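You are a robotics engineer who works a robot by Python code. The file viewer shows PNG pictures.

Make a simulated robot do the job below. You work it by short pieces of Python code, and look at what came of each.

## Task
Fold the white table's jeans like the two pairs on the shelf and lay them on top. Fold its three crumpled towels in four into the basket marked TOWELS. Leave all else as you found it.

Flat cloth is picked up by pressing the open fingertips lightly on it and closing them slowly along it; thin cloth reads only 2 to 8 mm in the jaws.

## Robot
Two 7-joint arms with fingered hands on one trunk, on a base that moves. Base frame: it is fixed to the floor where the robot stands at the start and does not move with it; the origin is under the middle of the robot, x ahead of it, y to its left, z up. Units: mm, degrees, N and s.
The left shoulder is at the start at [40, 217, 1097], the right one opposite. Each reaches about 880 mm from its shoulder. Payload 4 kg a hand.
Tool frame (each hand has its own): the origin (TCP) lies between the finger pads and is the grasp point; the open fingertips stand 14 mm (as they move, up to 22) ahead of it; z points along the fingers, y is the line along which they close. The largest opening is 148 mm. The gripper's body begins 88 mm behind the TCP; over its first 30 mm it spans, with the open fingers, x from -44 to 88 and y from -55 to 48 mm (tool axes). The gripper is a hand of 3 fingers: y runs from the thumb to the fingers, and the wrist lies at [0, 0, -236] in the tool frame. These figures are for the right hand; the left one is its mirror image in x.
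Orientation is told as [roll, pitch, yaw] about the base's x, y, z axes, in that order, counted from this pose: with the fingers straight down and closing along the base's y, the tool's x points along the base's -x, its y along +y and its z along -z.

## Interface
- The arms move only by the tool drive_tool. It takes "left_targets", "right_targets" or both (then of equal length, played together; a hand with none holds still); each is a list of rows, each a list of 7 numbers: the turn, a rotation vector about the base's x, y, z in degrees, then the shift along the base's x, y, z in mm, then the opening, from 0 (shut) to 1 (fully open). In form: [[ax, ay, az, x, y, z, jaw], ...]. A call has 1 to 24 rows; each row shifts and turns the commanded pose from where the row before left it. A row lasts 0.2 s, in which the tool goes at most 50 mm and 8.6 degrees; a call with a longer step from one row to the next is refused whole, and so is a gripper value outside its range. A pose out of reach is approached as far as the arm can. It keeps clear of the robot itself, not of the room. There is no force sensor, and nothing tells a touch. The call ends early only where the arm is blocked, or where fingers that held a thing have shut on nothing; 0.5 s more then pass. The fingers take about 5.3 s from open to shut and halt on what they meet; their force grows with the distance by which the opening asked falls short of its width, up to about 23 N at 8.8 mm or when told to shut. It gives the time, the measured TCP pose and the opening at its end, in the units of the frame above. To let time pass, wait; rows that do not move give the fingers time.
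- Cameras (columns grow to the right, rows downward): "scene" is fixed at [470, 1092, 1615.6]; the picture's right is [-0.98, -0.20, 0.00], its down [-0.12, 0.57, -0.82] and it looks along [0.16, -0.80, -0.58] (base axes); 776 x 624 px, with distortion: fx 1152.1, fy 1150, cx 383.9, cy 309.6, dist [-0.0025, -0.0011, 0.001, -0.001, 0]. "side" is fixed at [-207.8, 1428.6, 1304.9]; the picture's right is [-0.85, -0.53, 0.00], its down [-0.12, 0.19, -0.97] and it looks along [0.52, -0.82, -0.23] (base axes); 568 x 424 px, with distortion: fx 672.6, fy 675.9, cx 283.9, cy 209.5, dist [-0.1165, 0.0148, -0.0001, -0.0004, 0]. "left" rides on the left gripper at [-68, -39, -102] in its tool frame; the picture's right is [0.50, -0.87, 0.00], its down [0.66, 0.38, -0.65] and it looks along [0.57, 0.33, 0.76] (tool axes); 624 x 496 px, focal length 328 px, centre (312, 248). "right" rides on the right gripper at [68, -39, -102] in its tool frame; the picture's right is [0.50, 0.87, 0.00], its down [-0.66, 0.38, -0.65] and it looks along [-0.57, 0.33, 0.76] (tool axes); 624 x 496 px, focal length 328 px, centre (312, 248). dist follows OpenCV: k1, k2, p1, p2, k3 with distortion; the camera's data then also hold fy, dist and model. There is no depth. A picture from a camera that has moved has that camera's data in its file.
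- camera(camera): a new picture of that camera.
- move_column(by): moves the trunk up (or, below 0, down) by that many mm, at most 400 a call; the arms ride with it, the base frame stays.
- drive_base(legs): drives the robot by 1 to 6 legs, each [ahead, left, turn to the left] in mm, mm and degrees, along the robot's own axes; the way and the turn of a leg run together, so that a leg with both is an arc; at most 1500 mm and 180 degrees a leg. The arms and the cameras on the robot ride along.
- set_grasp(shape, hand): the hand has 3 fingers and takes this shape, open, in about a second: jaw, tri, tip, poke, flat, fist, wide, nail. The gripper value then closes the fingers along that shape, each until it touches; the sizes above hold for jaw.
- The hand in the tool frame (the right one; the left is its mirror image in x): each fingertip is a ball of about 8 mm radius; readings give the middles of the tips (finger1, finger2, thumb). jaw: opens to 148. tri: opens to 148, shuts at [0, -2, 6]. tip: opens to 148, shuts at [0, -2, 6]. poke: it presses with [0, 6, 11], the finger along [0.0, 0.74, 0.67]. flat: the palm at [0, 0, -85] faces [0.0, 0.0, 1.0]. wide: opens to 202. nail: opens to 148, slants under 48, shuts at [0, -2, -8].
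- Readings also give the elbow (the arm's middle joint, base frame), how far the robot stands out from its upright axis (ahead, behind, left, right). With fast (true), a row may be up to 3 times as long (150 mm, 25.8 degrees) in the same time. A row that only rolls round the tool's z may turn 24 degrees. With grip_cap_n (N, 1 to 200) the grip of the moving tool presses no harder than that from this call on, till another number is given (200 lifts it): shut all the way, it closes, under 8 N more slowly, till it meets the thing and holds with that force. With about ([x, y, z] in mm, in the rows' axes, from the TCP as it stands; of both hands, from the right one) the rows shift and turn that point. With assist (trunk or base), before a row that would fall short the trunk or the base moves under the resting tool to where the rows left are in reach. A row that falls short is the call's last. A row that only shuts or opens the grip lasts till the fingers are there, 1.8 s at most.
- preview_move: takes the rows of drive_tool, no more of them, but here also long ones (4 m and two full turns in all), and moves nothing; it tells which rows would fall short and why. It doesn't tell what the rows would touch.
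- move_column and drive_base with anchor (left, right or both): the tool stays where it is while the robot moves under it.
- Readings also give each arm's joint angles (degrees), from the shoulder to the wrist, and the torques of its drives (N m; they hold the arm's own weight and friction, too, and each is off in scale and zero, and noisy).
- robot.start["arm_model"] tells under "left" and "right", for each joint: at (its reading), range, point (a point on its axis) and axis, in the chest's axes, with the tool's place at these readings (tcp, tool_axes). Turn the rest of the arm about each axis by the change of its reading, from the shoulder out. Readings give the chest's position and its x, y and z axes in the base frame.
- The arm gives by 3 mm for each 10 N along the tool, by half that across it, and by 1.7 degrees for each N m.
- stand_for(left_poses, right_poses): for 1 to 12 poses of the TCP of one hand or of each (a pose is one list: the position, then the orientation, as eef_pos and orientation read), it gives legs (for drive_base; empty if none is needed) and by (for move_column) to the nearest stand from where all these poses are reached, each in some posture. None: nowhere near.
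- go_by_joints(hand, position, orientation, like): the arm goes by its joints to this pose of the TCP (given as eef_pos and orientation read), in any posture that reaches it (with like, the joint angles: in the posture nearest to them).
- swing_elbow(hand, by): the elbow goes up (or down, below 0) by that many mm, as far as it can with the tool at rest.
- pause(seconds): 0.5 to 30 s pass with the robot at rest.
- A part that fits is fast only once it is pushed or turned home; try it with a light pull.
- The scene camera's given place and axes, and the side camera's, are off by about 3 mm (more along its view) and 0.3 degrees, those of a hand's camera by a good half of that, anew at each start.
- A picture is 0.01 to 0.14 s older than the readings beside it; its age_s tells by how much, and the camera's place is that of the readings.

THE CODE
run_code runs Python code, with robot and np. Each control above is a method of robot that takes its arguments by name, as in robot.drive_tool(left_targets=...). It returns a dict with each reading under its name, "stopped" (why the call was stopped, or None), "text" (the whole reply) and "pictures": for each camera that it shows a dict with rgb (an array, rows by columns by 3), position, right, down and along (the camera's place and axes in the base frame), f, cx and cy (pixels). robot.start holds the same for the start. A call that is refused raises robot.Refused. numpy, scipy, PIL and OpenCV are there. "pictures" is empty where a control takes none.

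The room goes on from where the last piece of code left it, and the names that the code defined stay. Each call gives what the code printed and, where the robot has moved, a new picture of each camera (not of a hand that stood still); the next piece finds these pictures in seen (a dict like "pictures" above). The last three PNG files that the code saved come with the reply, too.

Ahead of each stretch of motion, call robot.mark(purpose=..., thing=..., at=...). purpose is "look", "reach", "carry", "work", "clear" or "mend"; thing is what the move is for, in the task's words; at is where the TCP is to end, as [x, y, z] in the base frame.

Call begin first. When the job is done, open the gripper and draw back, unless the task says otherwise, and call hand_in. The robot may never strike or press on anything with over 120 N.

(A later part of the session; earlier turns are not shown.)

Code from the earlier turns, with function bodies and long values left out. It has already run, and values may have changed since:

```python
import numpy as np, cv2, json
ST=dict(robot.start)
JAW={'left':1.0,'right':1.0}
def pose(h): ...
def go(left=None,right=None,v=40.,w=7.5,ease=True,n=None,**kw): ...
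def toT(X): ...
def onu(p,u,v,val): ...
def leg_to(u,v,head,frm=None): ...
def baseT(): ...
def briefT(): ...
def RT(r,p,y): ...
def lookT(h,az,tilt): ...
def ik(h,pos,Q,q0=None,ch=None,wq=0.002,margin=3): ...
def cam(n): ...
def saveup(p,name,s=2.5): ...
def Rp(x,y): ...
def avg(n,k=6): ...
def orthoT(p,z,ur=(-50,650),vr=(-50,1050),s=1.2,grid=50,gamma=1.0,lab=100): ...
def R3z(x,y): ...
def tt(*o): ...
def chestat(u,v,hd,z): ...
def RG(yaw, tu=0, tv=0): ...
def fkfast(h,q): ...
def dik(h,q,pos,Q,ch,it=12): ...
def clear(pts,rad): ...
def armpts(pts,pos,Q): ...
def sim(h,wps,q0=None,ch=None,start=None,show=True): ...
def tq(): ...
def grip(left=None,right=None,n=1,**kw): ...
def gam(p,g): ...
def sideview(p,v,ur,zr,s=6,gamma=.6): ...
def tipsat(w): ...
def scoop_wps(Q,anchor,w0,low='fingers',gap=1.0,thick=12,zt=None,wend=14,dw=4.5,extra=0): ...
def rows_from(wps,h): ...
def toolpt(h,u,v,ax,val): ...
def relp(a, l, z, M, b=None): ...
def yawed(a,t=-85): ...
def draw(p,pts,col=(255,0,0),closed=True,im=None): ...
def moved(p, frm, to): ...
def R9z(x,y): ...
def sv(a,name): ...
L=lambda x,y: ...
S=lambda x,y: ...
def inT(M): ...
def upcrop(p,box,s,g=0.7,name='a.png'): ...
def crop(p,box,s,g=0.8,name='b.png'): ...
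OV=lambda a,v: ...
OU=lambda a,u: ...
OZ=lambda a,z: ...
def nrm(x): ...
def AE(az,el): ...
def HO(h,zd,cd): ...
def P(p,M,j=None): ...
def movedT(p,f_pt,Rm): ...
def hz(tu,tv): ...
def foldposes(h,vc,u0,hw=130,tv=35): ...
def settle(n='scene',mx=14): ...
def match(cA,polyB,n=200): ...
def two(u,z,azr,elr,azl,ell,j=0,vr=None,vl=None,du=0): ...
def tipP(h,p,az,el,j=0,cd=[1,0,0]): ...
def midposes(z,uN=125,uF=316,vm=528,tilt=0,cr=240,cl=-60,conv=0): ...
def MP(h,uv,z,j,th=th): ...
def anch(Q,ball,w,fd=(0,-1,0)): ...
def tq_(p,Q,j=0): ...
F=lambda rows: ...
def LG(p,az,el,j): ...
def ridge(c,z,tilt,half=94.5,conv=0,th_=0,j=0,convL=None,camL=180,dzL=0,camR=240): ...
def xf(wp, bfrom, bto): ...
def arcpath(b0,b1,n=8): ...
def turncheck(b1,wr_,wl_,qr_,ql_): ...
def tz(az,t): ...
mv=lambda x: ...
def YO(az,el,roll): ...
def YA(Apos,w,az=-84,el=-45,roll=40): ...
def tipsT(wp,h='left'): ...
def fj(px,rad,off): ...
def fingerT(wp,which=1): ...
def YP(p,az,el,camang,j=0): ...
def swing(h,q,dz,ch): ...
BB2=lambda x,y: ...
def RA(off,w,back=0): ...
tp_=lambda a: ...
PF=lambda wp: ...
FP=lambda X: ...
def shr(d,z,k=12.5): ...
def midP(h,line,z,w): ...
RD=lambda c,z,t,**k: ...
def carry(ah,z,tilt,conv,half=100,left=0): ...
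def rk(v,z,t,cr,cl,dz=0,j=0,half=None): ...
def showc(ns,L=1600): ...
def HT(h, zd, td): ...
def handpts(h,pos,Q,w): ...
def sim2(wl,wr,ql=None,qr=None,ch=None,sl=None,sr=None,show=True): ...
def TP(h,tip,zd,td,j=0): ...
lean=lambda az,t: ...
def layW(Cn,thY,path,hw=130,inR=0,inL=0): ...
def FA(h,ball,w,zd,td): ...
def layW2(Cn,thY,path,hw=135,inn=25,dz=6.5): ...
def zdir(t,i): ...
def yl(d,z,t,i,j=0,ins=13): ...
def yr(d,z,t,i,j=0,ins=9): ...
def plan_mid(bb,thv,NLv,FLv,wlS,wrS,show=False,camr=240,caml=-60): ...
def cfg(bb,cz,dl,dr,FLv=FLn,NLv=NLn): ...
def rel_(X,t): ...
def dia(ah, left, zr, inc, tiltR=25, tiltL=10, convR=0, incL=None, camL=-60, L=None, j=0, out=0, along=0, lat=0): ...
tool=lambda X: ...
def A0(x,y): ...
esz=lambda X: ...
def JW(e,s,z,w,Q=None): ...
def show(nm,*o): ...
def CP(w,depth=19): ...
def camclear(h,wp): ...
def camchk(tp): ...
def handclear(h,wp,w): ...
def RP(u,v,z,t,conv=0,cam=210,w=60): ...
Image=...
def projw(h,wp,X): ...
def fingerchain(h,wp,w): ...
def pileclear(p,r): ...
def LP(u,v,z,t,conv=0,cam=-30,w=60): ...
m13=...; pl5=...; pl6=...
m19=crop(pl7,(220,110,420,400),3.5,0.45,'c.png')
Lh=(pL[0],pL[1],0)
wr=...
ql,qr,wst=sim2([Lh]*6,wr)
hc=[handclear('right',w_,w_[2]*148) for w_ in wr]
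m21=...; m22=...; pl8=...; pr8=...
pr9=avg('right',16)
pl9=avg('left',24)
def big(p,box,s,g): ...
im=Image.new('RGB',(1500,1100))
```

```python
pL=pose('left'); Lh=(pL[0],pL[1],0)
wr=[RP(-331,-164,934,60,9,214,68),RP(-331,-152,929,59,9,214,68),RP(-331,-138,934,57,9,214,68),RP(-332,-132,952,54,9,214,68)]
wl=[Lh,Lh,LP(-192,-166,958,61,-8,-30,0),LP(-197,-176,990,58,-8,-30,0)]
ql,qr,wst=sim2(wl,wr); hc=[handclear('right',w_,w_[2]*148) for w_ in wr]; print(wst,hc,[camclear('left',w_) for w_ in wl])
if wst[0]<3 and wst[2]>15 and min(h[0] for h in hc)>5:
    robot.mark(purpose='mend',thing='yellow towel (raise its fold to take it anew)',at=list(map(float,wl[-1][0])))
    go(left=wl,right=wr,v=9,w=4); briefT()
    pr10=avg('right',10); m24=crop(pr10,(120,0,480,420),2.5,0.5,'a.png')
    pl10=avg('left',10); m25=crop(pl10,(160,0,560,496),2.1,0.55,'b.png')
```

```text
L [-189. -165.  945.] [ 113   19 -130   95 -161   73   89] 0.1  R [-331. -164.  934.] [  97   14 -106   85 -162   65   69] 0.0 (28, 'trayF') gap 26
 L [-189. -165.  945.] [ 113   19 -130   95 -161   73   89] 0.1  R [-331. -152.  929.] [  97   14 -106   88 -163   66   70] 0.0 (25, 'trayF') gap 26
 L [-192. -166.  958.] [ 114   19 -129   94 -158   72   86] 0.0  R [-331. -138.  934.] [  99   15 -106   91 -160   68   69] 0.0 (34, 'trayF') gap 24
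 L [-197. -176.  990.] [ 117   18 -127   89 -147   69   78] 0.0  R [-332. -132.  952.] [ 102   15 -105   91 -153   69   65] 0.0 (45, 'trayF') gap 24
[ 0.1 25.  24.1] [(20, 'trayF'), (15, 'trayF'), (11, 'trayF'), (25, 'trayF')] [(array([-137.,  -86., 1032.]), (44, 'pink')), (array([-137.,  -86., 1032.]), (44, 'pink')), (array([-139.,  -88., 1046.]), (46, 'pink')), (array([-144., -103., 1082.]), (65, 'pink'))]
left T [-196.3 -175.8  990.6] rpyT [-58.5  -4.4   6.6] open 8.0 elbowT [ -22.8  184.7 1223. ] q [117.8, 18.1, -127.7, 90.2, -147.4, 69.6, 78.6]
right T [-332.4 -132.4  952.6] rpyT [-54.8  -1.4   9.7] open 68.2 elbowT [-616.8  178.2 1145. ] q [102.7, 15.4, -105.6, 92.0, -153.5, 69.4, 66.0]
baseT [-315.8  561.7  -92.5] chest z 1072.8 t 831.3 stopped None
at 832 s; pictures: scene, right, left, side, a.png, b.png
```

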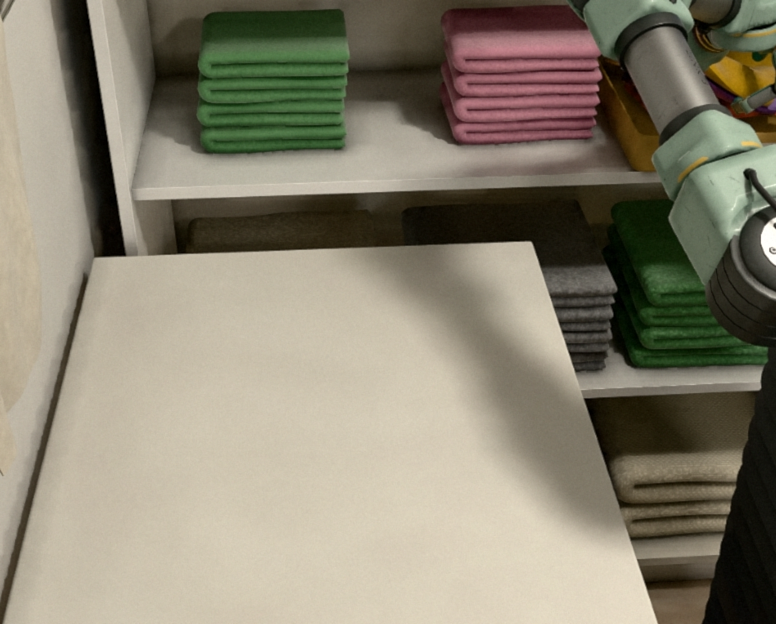

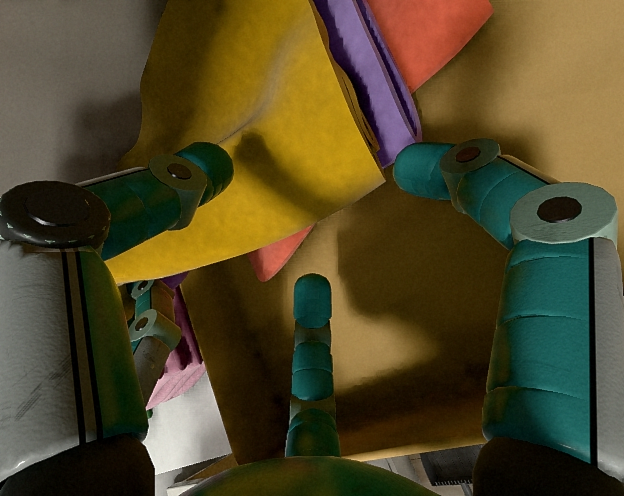

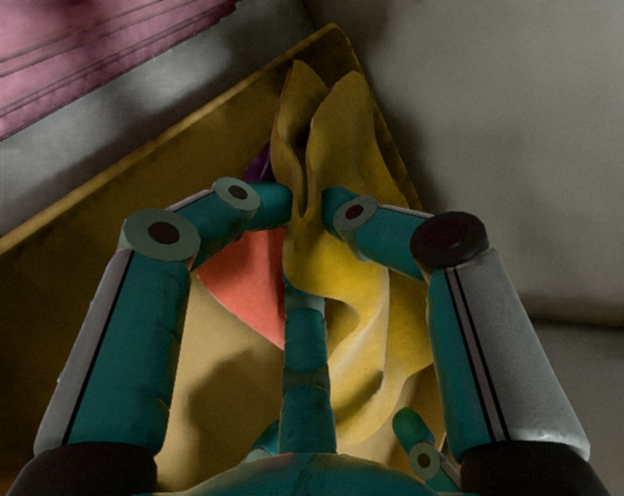

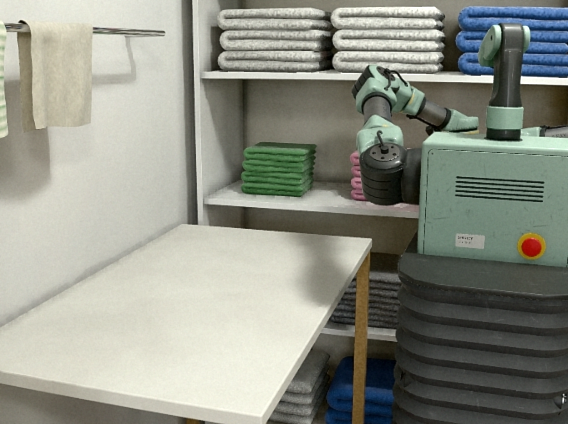

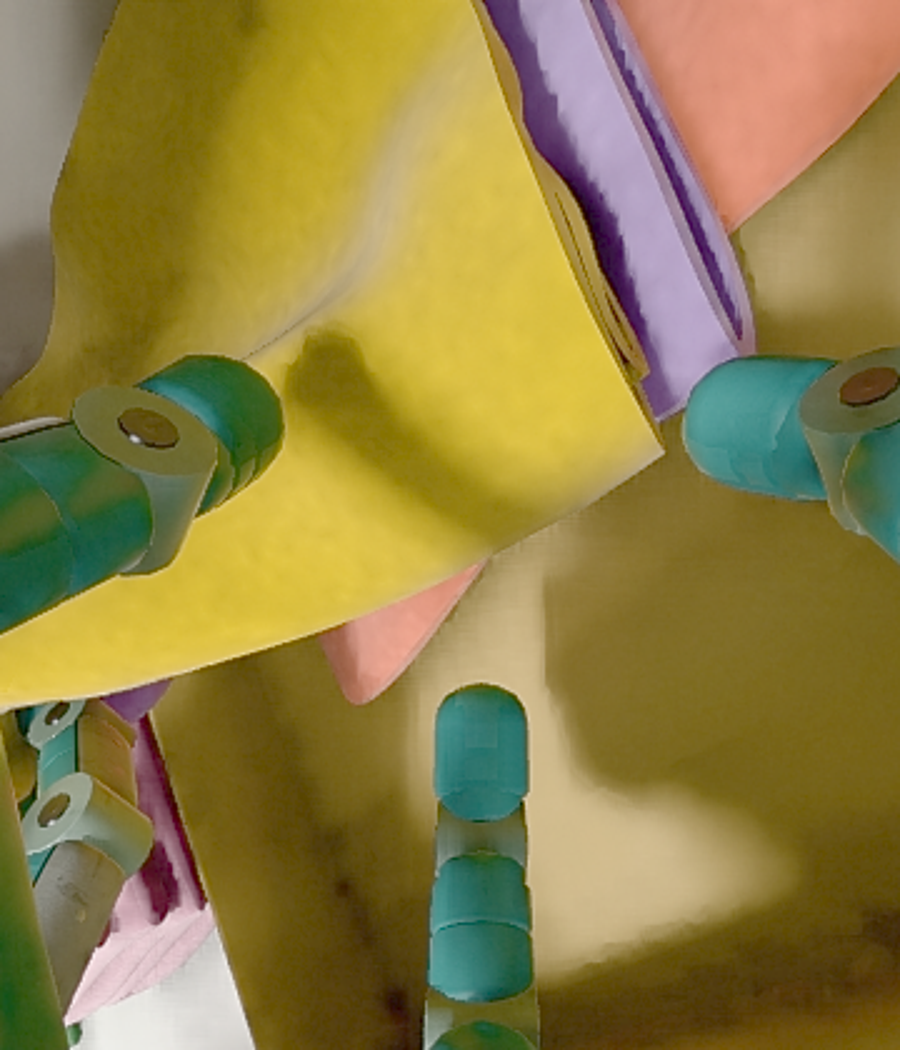

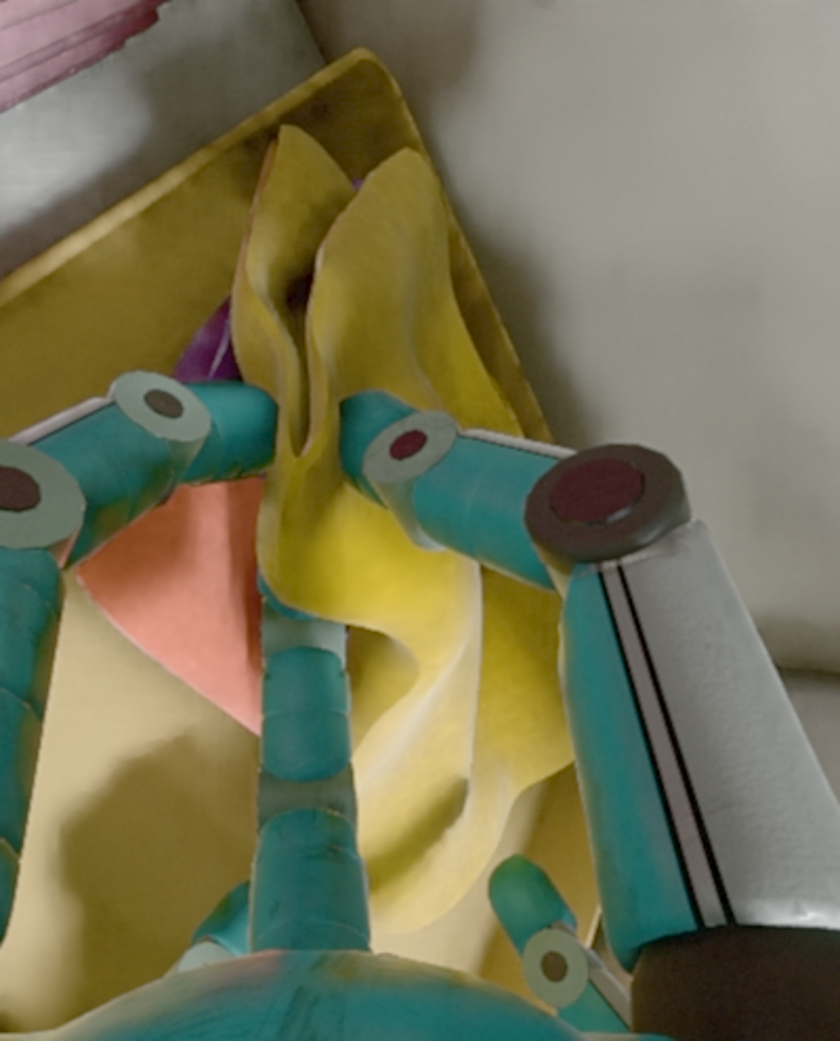

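```python
ps10=avg('scene',16); m26=crop(ps10,(676,20,776,140),9,0.55,'a.png')
pr10=avg('right',20); m27=crop(pr10,(100,230,240,370),7,0.45,'b.png')
pl10=avg('left',20); m28=crop(pl10,(225,110,365,250),7,0.42,'c.png')
print([OU(m24(135,715),u) for u in (-170,-185,-200)])
print([OZ(m25(185,375),z) for z in (905,930,950,965)])
```

```text
[array([-170., -187.,  944.]), array([-185., -181.,  950.]), array([-200., -174.,  956.])]
[array([-185., -222.,  905.]), array([-179., -205.,  930.]), array([-174., -191.,  950.]), array([-170., -181.,  965.])]
at 832 s; pictures: a.png, b.png, c.png
```

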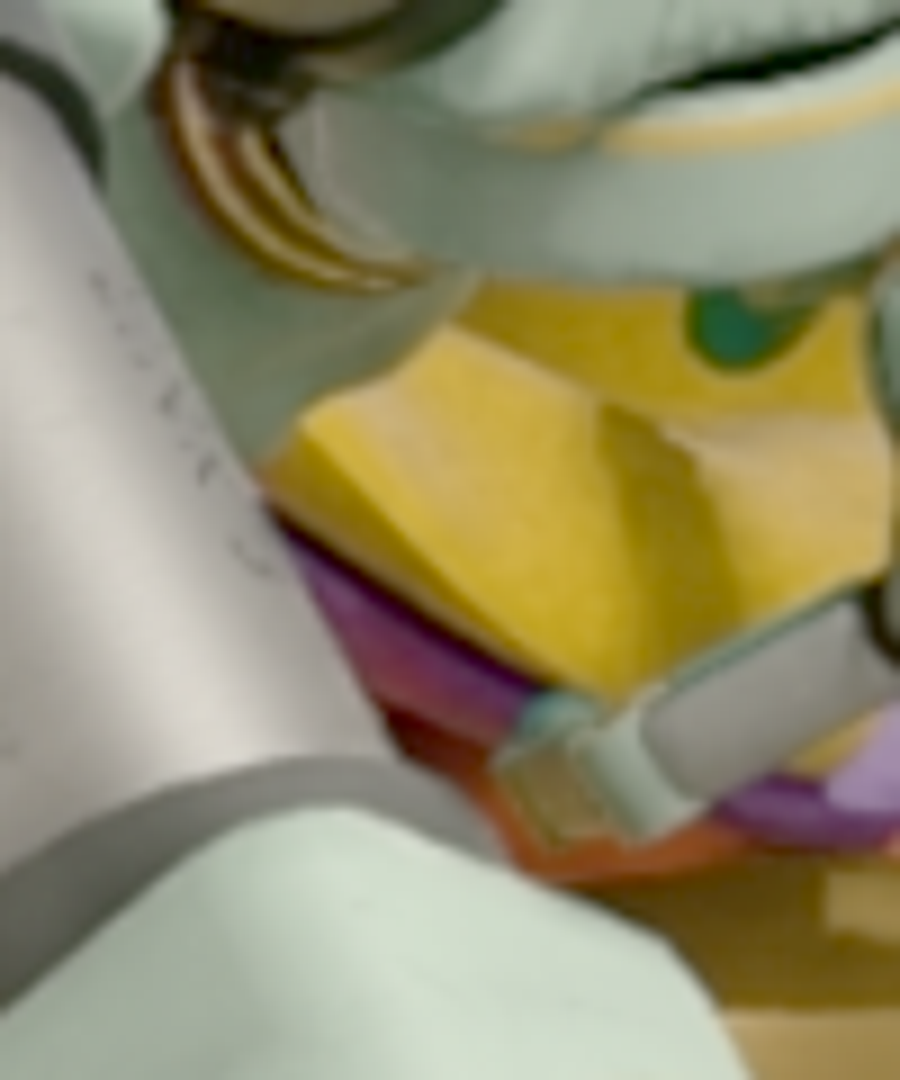

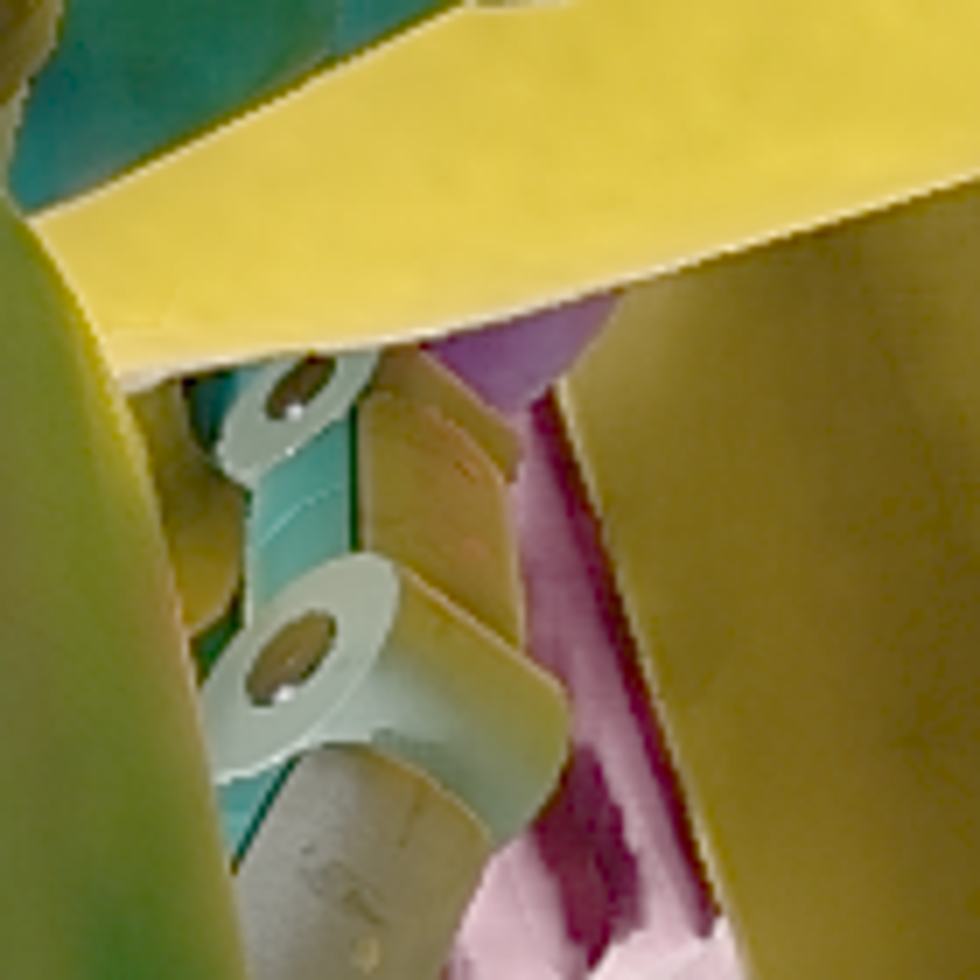

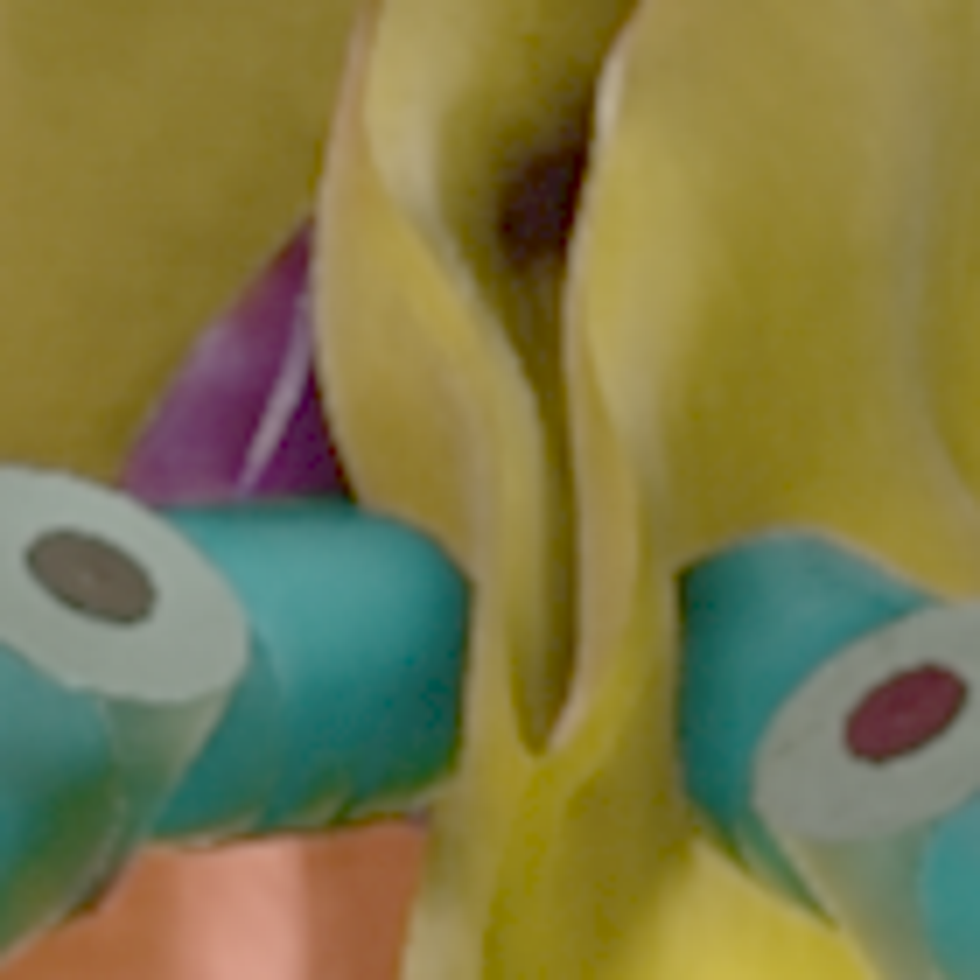

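```python
wr=[RP(-350,-128,952,54,9,212,68),RP(-372,-126,950,54,9,210,68),RP(-380,-126,948,54,9,208,68)]
wl=[LP(-197,-173,965,60,-8,-30,0),LP(-201,-176,943,60,-8,-30,0),LP(-205,-179,932,60,-8,-30,0)]
ql,qr,wst=sim2(wl,wr); hc=[handclear('right',w_,w_[2]*148) for w_ in wr]; print(wst,hc,[camclear('right',w_)[1] for w_ in wr])
if wst[0]<3 and wst[2]>15 and min(h[0] for h in hc)>5:
    robot.mark(purpose='mend',thing='purple towel (let its corner go)',at=list(map(float,wl[-1][0])))
    go(left=wl,right=wr,v=9,w=4)
    go(left=[LP(-207,-179,932,60,-8,-30,38)],v=1,n=7); briefT(); print(ST['left_fingertips'])
    pr11=avg('right',10); m29=crop(pr11,(120,0,480,420),2.5,0.5,'a.png')
    pl11=avg('left',10); m30=crop(pl11,(200,0,520,400),2.6,0.5,'b.png')
    ps11=avg('scene',10); m31=crop(ps11,(676,20,776,140),8,0.55,'c.png')
```

```text
L [-197. -173.  965.] [ 115   18 -129   91 -154   70   84] 0.0  R [-350. -128.  952.] [ 102   18 -105   93 -153   69   67] 0.0 (57, 'trayF') gap 37
 L [-201. -176.  943.] [ 112   17 -130   90 -156   70   86] 0.0  R [-372. -126.  950.] [ 102   21 -105   95 -154   68   68] 0.0 (39, 'trayF') gap 54
 L [-205. -179.  932.] [ 111   16 -130   89 -157   70   87] 0.0  R [-380. -126.  948.] [ 101   23 -104   96 -154   68   69] 0.1 (29, 'trayF') gap 57
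[ 0.1 29.  37.2] [(25, 'trayF'), (23, 'trayF'), (19, 'trayF')] [(103, 'panel'), (80, 'panel'), (71, 'panel')]
left T [-207.2 -179.4  931.7] rpyT [-60.5  -4.5   7.2] open 27.2 elbowT [ -40.2  166.7 1186. ] q [111.3, 15.3, -130.2, 89.5, -157.1, 71.3, 87.2]
right T [-380.5 -125.7  947.8] rpyT [-54.1  -6.8   6.3] open 68.2 elbowT [-664.1  191.2 1136. ] q [101.6, 23.1, -104.4, 97.3, -154.3, 68.3, 70.0]
baseT [-315.8  561.7  -92.5] chest z 1073.4 t 836.1 stopped None
[[-16.8, 10.4, 5.0], [16.0, 10.4, 5.3], [-0.4, -21.9, 7.1]]
at 836 s; pictures: scene, right, left, side, a.png, b.png, c.png
```

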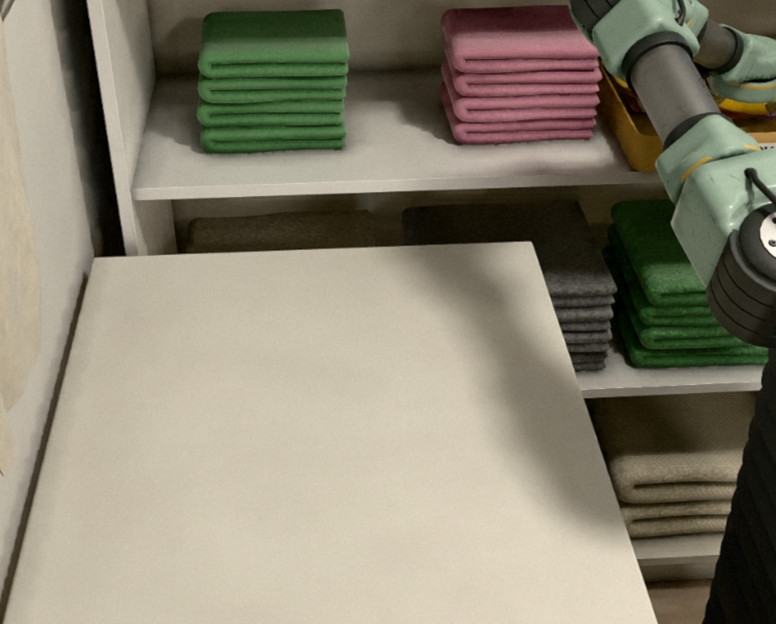

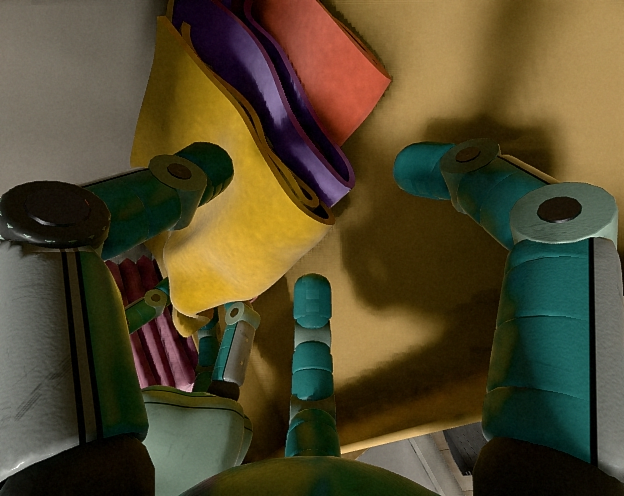

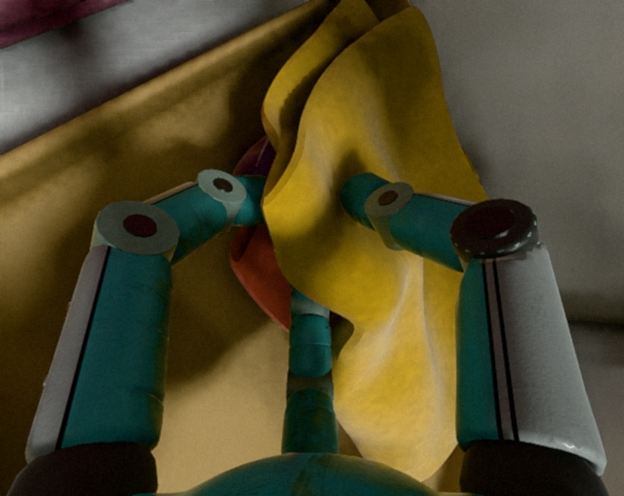

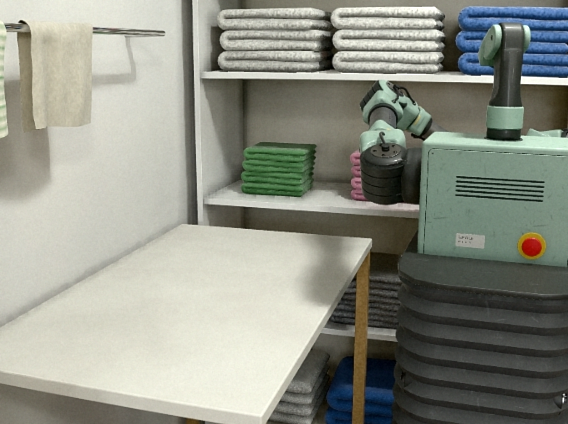

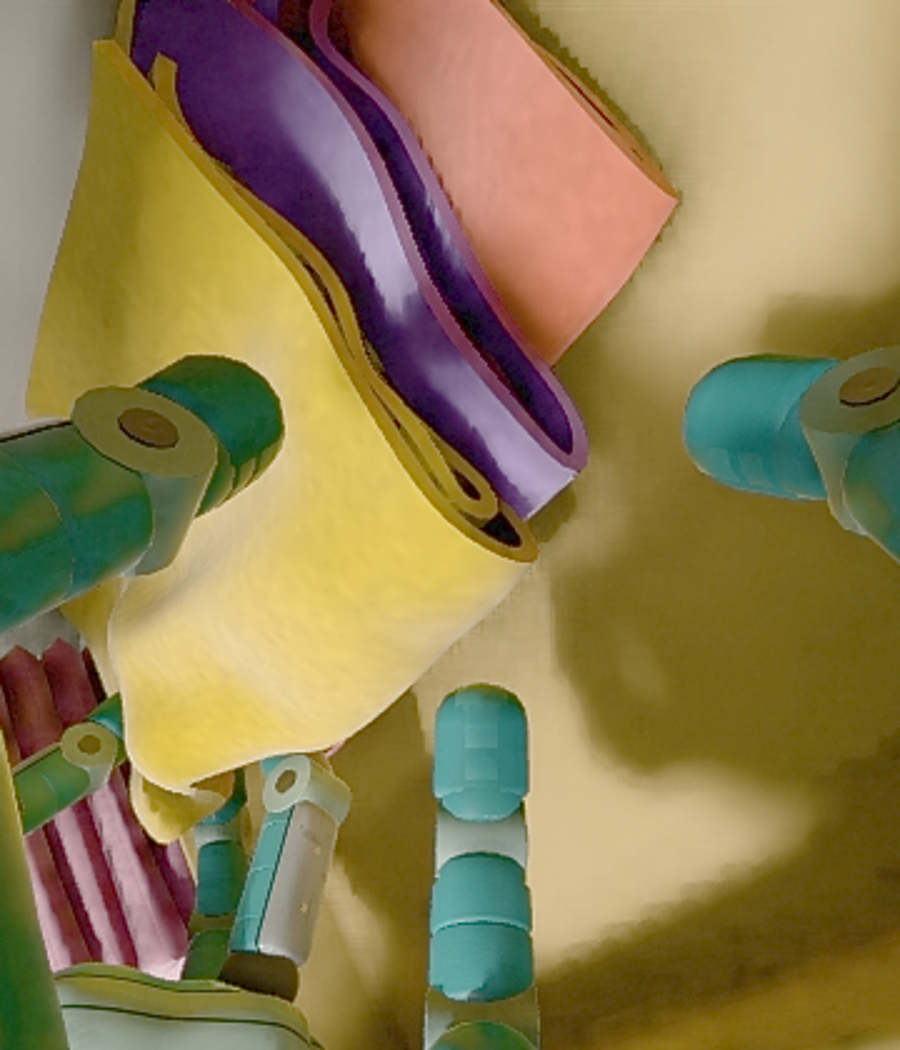

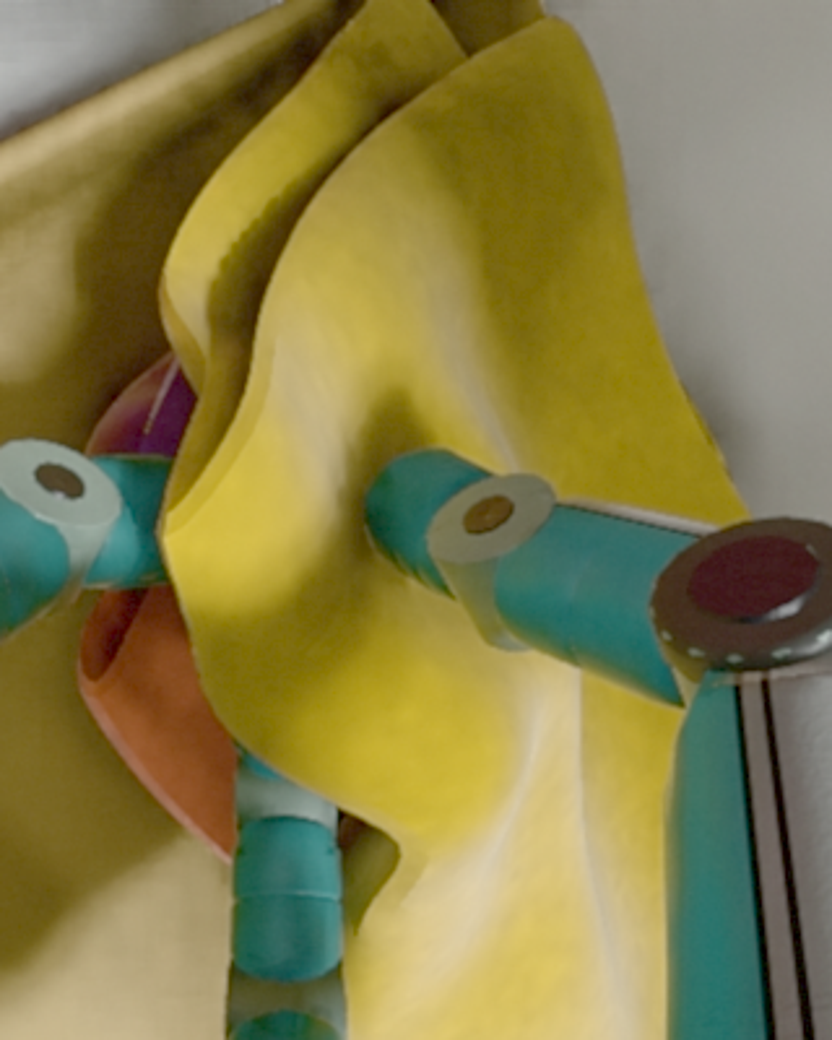

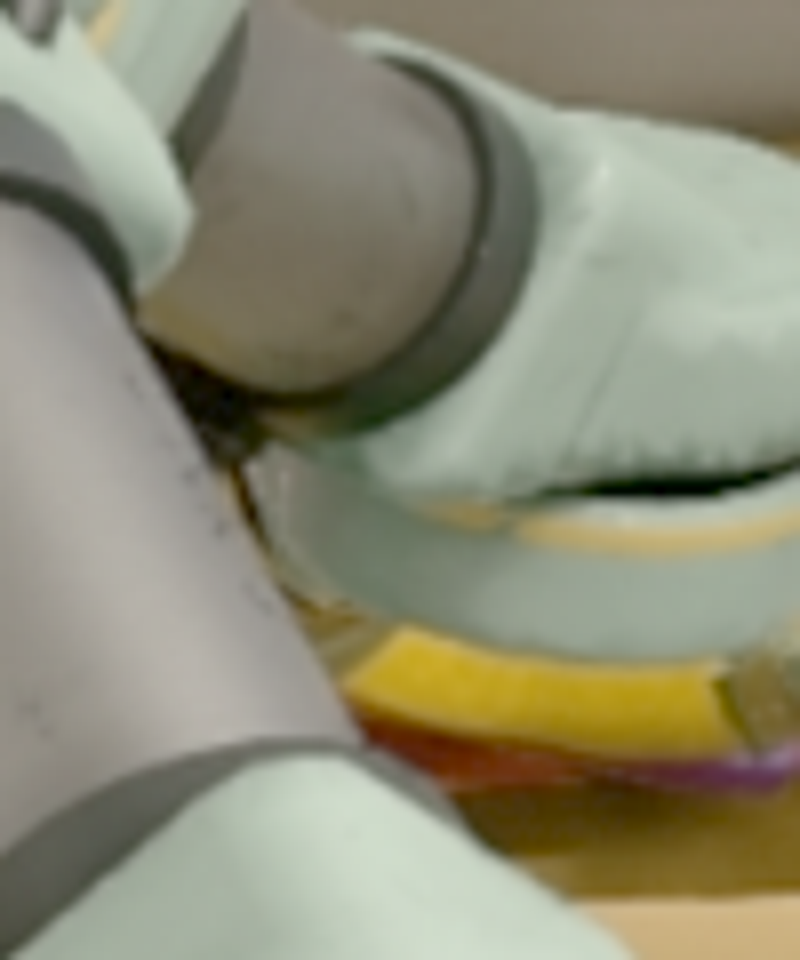

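```python
r=robot.camera(camera='left'); print({k:r[k] for k in r if 'opening' in k or 'fingertips' in k})
pl11=avg('left',10); m30=crop(pl11,(200,0,520,496),2.1,0.5,'b.png')
print('yellow outer fold',[OZ(m29(530,558),z).tolist() for z in (905,912,920)])
print('purple fold',[OZ(m29(580,470),z).tolist() for z in (890,896,902)])
print('orange FR',OZ(m29(678,200),877.6))
print('yellow top corner',[OZ(m29(102,42),z).tolist() for z in (955,965,975)])
print('yellow FL corner',tt(m29(170,840),(pl11,263.5,207)))
Bf=m30
for c in [(530,558),(480,620),(410,692),(335,745)]:
    print('lip',c,match(m29(*c),[(285,780),(280,880),(300,950),(350,990),(420,1010),(460,1005)]))
```

```text
{}
yellow outer fold [[-353.0, -143.0, 905.0], [-359.0, -140.0, 912.0], [-366.0, -135.0, 920.0]]
purple fold [[-366.0, -156.0, 890.0], [-370.0, -153.0, 896.0], [-375.0, -149.0, 902.0]]
orange FR [-415. -186.  878.]
yellow top corner [[-368.0, -289.0, 955.0], [-380.0, -261.0, 965.0], [-393.0, -232.0, 975.0]]
yellow FL corner (array([-182.2, -158.2,  943.1]), [1.0, 1.0])
lip (530, 558) (array([-329.7, -157.9,  878.7]), [0.0, 0.0])
lip (480, 620) (array([-314.9, -150.4,  891.9]), [0.1, 0.1])
lip (410, 692) (array([-295.1, -143.6,  908.3]), [0.1, 0.1])
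lip (335, 745) (array([-273.2, -142.9,  922.8]), [0.1, 0.1])
at 836 s; pictures: b.png
```

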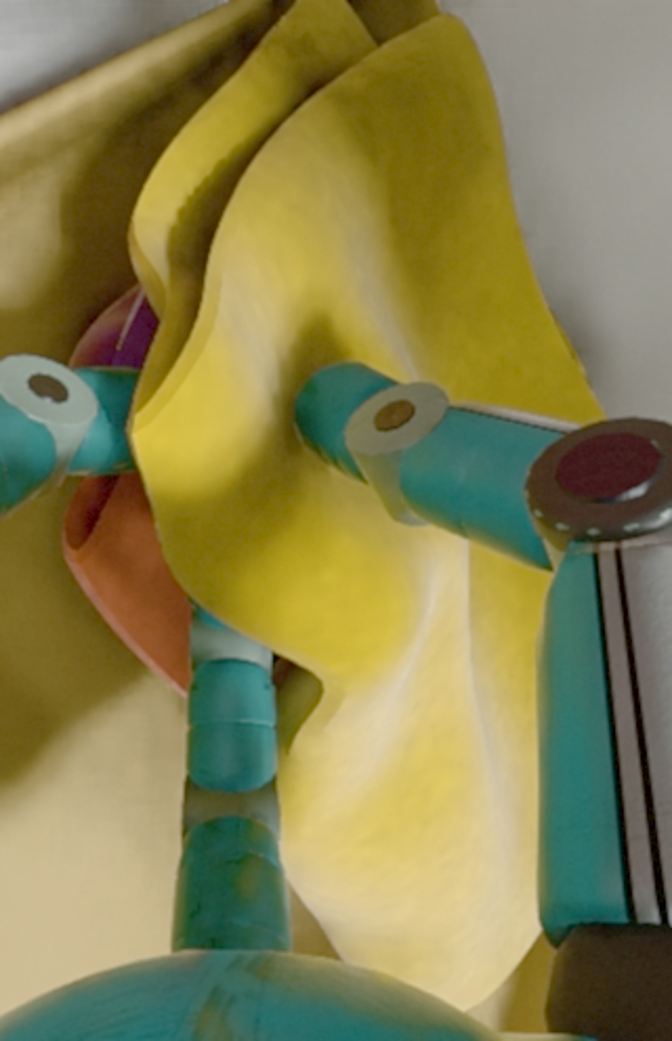

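```python
print('purple left edge',[OZ(m30(*c),912).tolist() for c in [(140,290),(70,365)]])
pR=pose('right'); Rh=(pR[0],pR[1],JAW['right'])
wl=[LP(-202,-177,944,60,-8,-30,29),LP(-193,-172,959,60,-8,-30,29)]
ql,qr,wst=sim2(wl,[Rh]*2); print(wst)
if wst[0]<3:
    robot.mark(purpose='mend',thing='yellow towel (front left corner of its fold)',at=list(map(float,wl[-1][0])))
    go(left=wl,v=7,w=4); briefT(); print(ST['left_fingertips'])
    pr12=avg('right',10); m32=crop(pr12,(120,0,480,420),2.5,0.5,'a.png')
    pl12=avg('left',10); m33=crop(pl12,(200,0,520,496),2.1,0.5,'b.png')
    ps12=avg('scene',10); m34=crop(ps12,(676,20,776,140),8,0.55,'c.png')
```

```text
purple left edge [[-173.0, -201.0, 912.0], [-175.0, -177.0, 912.0]]
 L [-202. -177.  944.] [ 112   17 -130   90 -156   70   86] 0.0  R [-381. -126.  948.] [ 101   23 -104   96 -154   68   70] 0.1 (40, 'trayF') gap 62
 L [-193. -172.  959.] [ 114   18 -130   92 -155   70   85] 0.0  R [-381. -126.  948.] [ 101   23 -104   96 -154   68   70] 0.1 (54, 'trayF') gap 72
[ 0.1 40.  61.7]
left T [-192.9 -172.   958.7] rpyT [-60.3  -4.1   6.6] open 28.8 elbowT [ -19.5  177.6 1204. ] q [114.7, 18.6, -129.3, 93.0, -155.5, 71.0, 85.1]
right T [-380.6 -125.8  947.7] rpyT [-54.1  -6.8   6.3] open 68.2 elbowT [-664.1  191.2 1136. ] q [101.6, 23.1, -104.4, 97.3, -154.3, 68.3, 70.0]
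baseT [-315.8  561.7  -92.5] chest z 1073.4 t 838.1 stopped None
[[-19.4, 10.9, 5.6], [19.5, 10.9, 5.8], [0.4, -23.3, 6.1]]
at 838 s; pictures: scene, left, side, a.png, b.png, c.png
```

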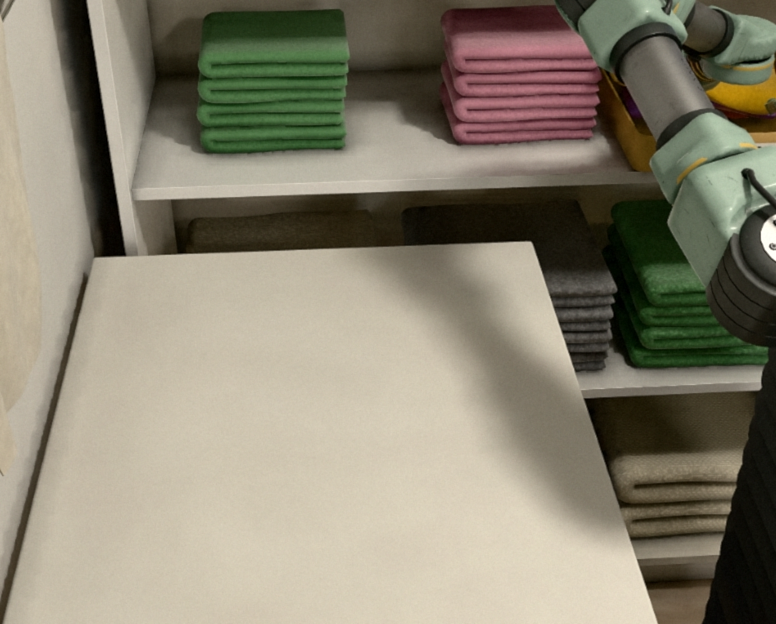

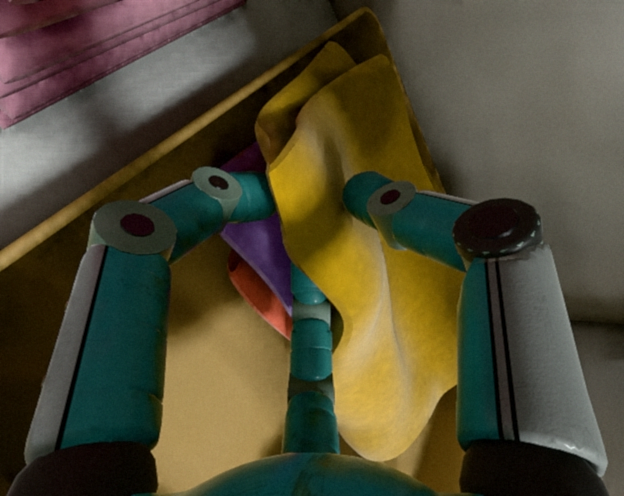

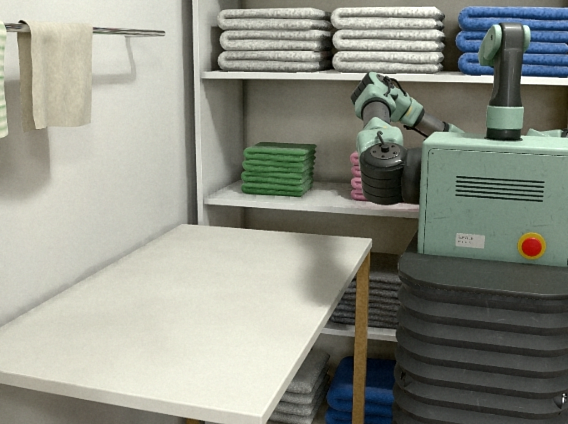

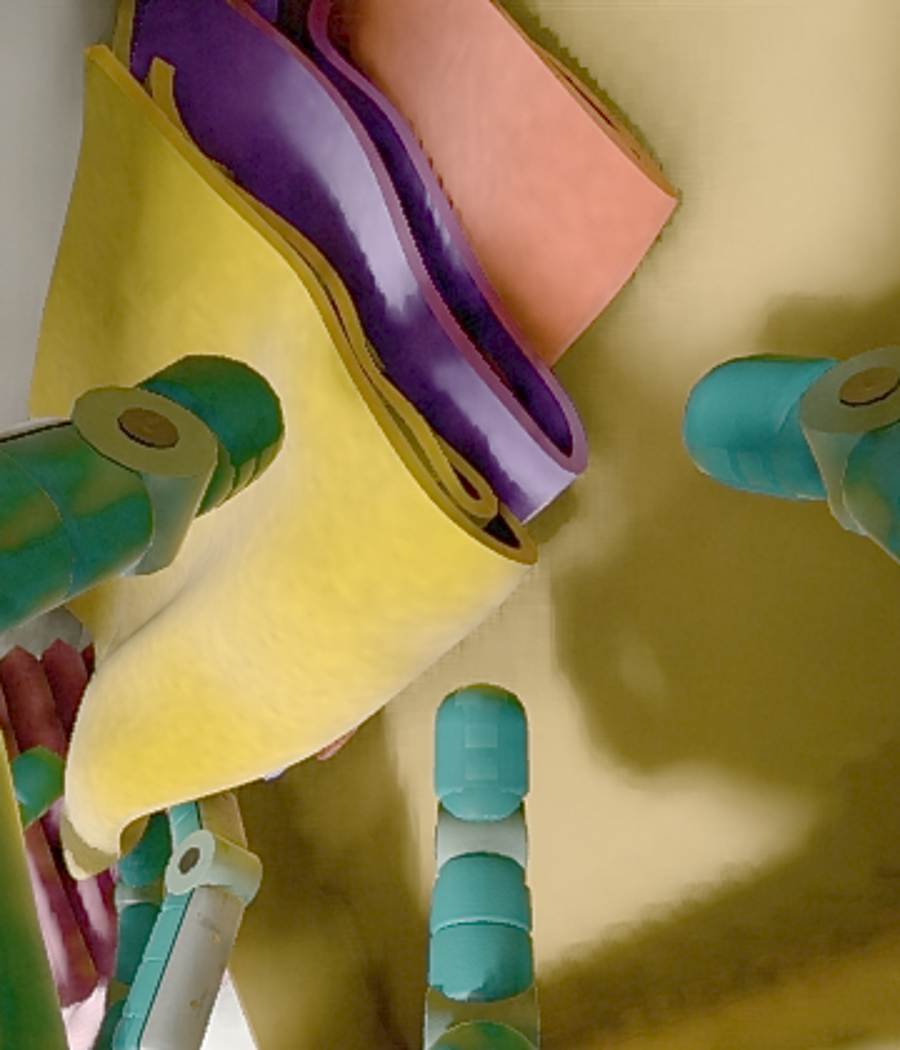

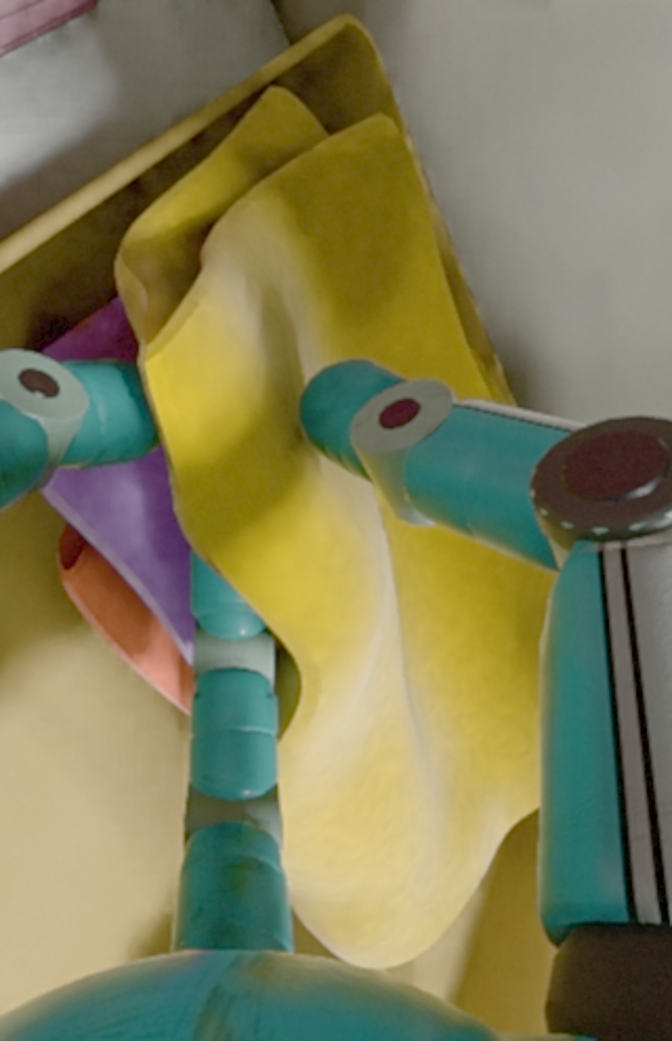

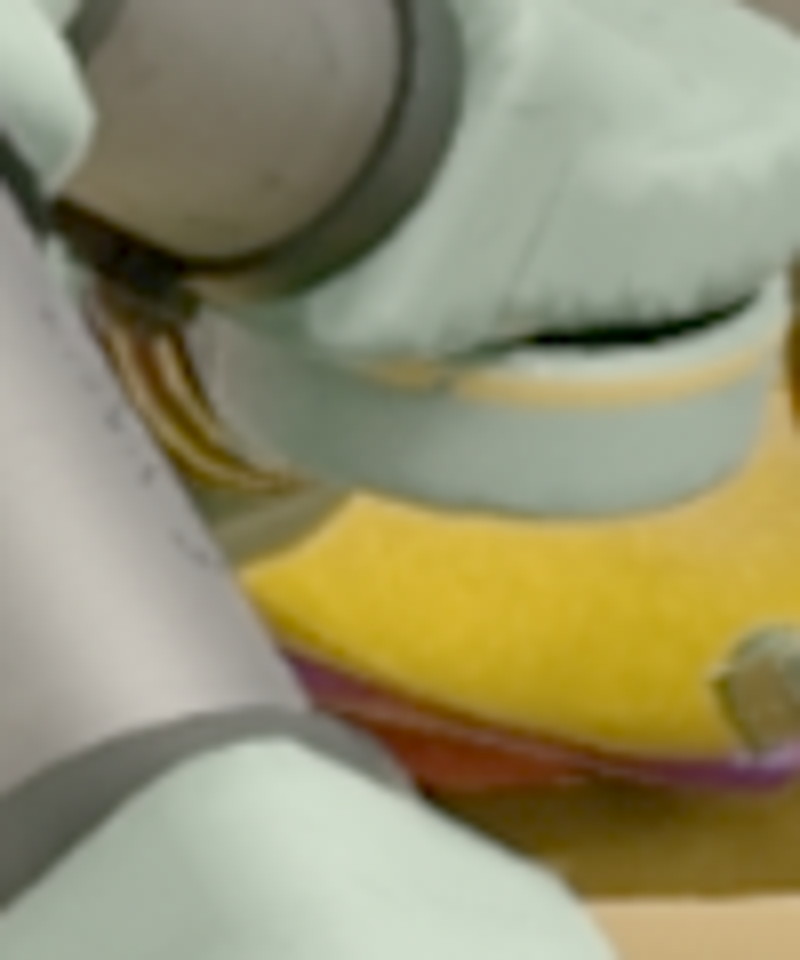

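```python
print('yellow FL corner',tt(m32(78,875),m33(145,347)))
Bf=m33
for c in [(120,830),(170,805),(230,790),(300,760),(400,695)]:
    print('lip',c,match(m32(*c),[(145,347),(162,440),(185,535),(250,600),(295,660),(298,700),(278,760),(280,870),(330,945),(385,968)]))
print('purple FL',tt(m32(272,777),m33(40,485)),[OZ(m33(40,485),z).tolist() for z in (900,910,920)])
print(handpts('left',*pose('left'),29)[0][[0,4,8]].round(0).tolist())
im=big(pl12,(235,120,395,340),4.5,0.45); im.save('a.png')
```

```text
yellow FL corner (array([-160.2, -163.4,  968.2]), [0.8, 0.8])
lip (120, 830) (array([-167.2, -172.7,  953.5]), [0.0, 0.0])
lip (170, 805) (array([-195.5, -166.6,  943.9]), [0.0, 0.0])
lip (230, 790) (array([-253.2, -146.1,  946.2]), [0.0, 0.0])
lip (300, 760) (array([-276.3, -140.7,  935.5]), [0.1, 0.1])
lip (400, 695) (array([-321. , -133.1,  929.7]), [0.2, 0.2])
purple FL (array([-184.2, -168.9,  901.9]), [0.8, 0.8]) [[-185.0, -169.0, 900.0], [-181.0, -164.0, 910.0], [-178.0, -159.0, 920.0]]
[[-173.0, -169.0, 947.0], [-211.0, -174.0, 945.0], [-192.0, -188.0, 975.0]]
at 838 s; pictures: a.png
```

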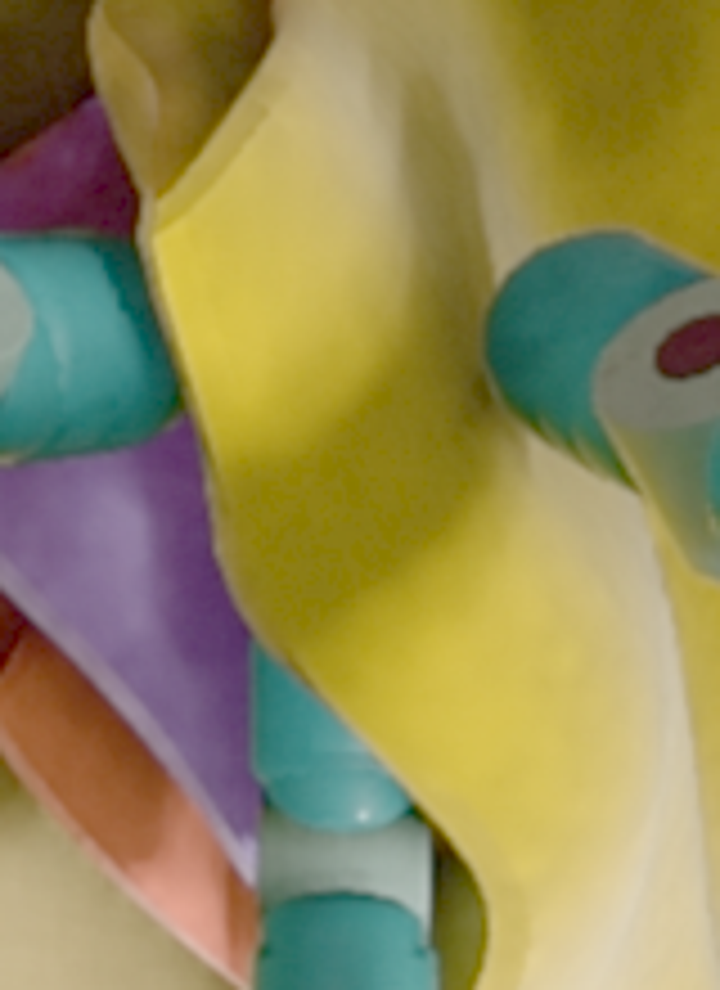

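```python
go(left=[LP(-189,-181,961,60,-8,-30,29)],v=5,w=4)
grip(left=0,n=1); briefT(); print(ST['left_fingertips'])
pl13=avg('left',6); m35=crop(pl13,(200,0,520,496),2.1,0.5,'c.png')
wl=[LP(-190,-172,980,60,-8,-30,0),LP(-194,-166,1000,60,-8,-30,0)]
ql,qr,wst=sim2(wl,[Rh]*2); print(wst)
if wst[0]<3 and 3<ST['left_opening']<16:
    robot.mark(purpose='mend',thing='yellow towel (raise its fold to take it anew)',at=list(map(float,wl[-1][0])))
    go(left=wl,v=8,w=4); briefT(); print(ST['left_fingertips'])
    pr14=avg('right',10); m36=crop(pr14,(100,0,460,420),2.5,0.5,'a.png')
    pl14=avg('left',10); m37=crop(pl14,(200,0,520,496),2.1,0.5,'b.png')
    ps14=avg('scene',10); m38=crop(ps14,(676,20,776,140),8,0.55,'c.png')
```

```text
left T [-189.  -180.8  961.5] rpyT [-60.3  -4.1   7.1] open 4.8 elbowT [ -19.8  176.6 1202. ] q [114.3, 18.6, -129.0, 90.7, -154.2, 69.9, 83.7]
right T [-380.4 -125.7  947.7] rpyT [-54.1  -6.8   6.3] open 68.2 elbowT [-664.1  191.2 1137. ] q [101.6, 23.1, -104.4, 97.3, -154.3, 68.3, 70.0]
baseT [-315.8  561.7  -92.5] chest z 1073.4 t 840.8 stopped None
[[-11.0, 6.9, 6.6], [11.0, 7.2, 7.1], [-0.2, -12.3, 6.7]]
 L [-190. -172.  980.] [ 116   19 -129   92 -152   70   82] 0.0  R [-381. -126.  948.] [ 101   23 -104   96 -154   68   70] 0.1 (54, 'trayF') gap 76
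 L [-194. -166. 1000.] [ 119   19 -128   93 -150   71   81] 0.0  R [-381. -126.  948.] [ 101   23 -104   96 -154   68   70] 0.1 (54, 'trayF') gap 75
[ 0.1 54.  75.4]
left T [-193.9 -166.4 1000.2] rpyT [-60.2  -4.1   6.5] open 4.8 elbowT [ -14.2  189.6 1229. ] q [118.9, 19.5, -127.5, 93.9, -150.7, 71.7, 80.4]
right T [-380.4 -125.7  947.8] rpyT [-54.1  -6.8   6.3] open 68.2 elbowT [-664.1  191.2 1137. ] q [101.6, 23.1, -104.4, 97.3, -154.3, 68.3, 70.0]
baseT [-315.8  561.7  -92.5] chest z 1073.4 t 842.6 stopped None
[[-11.0, 6.9, 6.6], [11.0, 7.2, 7.1], [-0.2, -12.3, 6.7]]
at 843 s; pictures: scene, left, side, a.png, b.png, c.png
```

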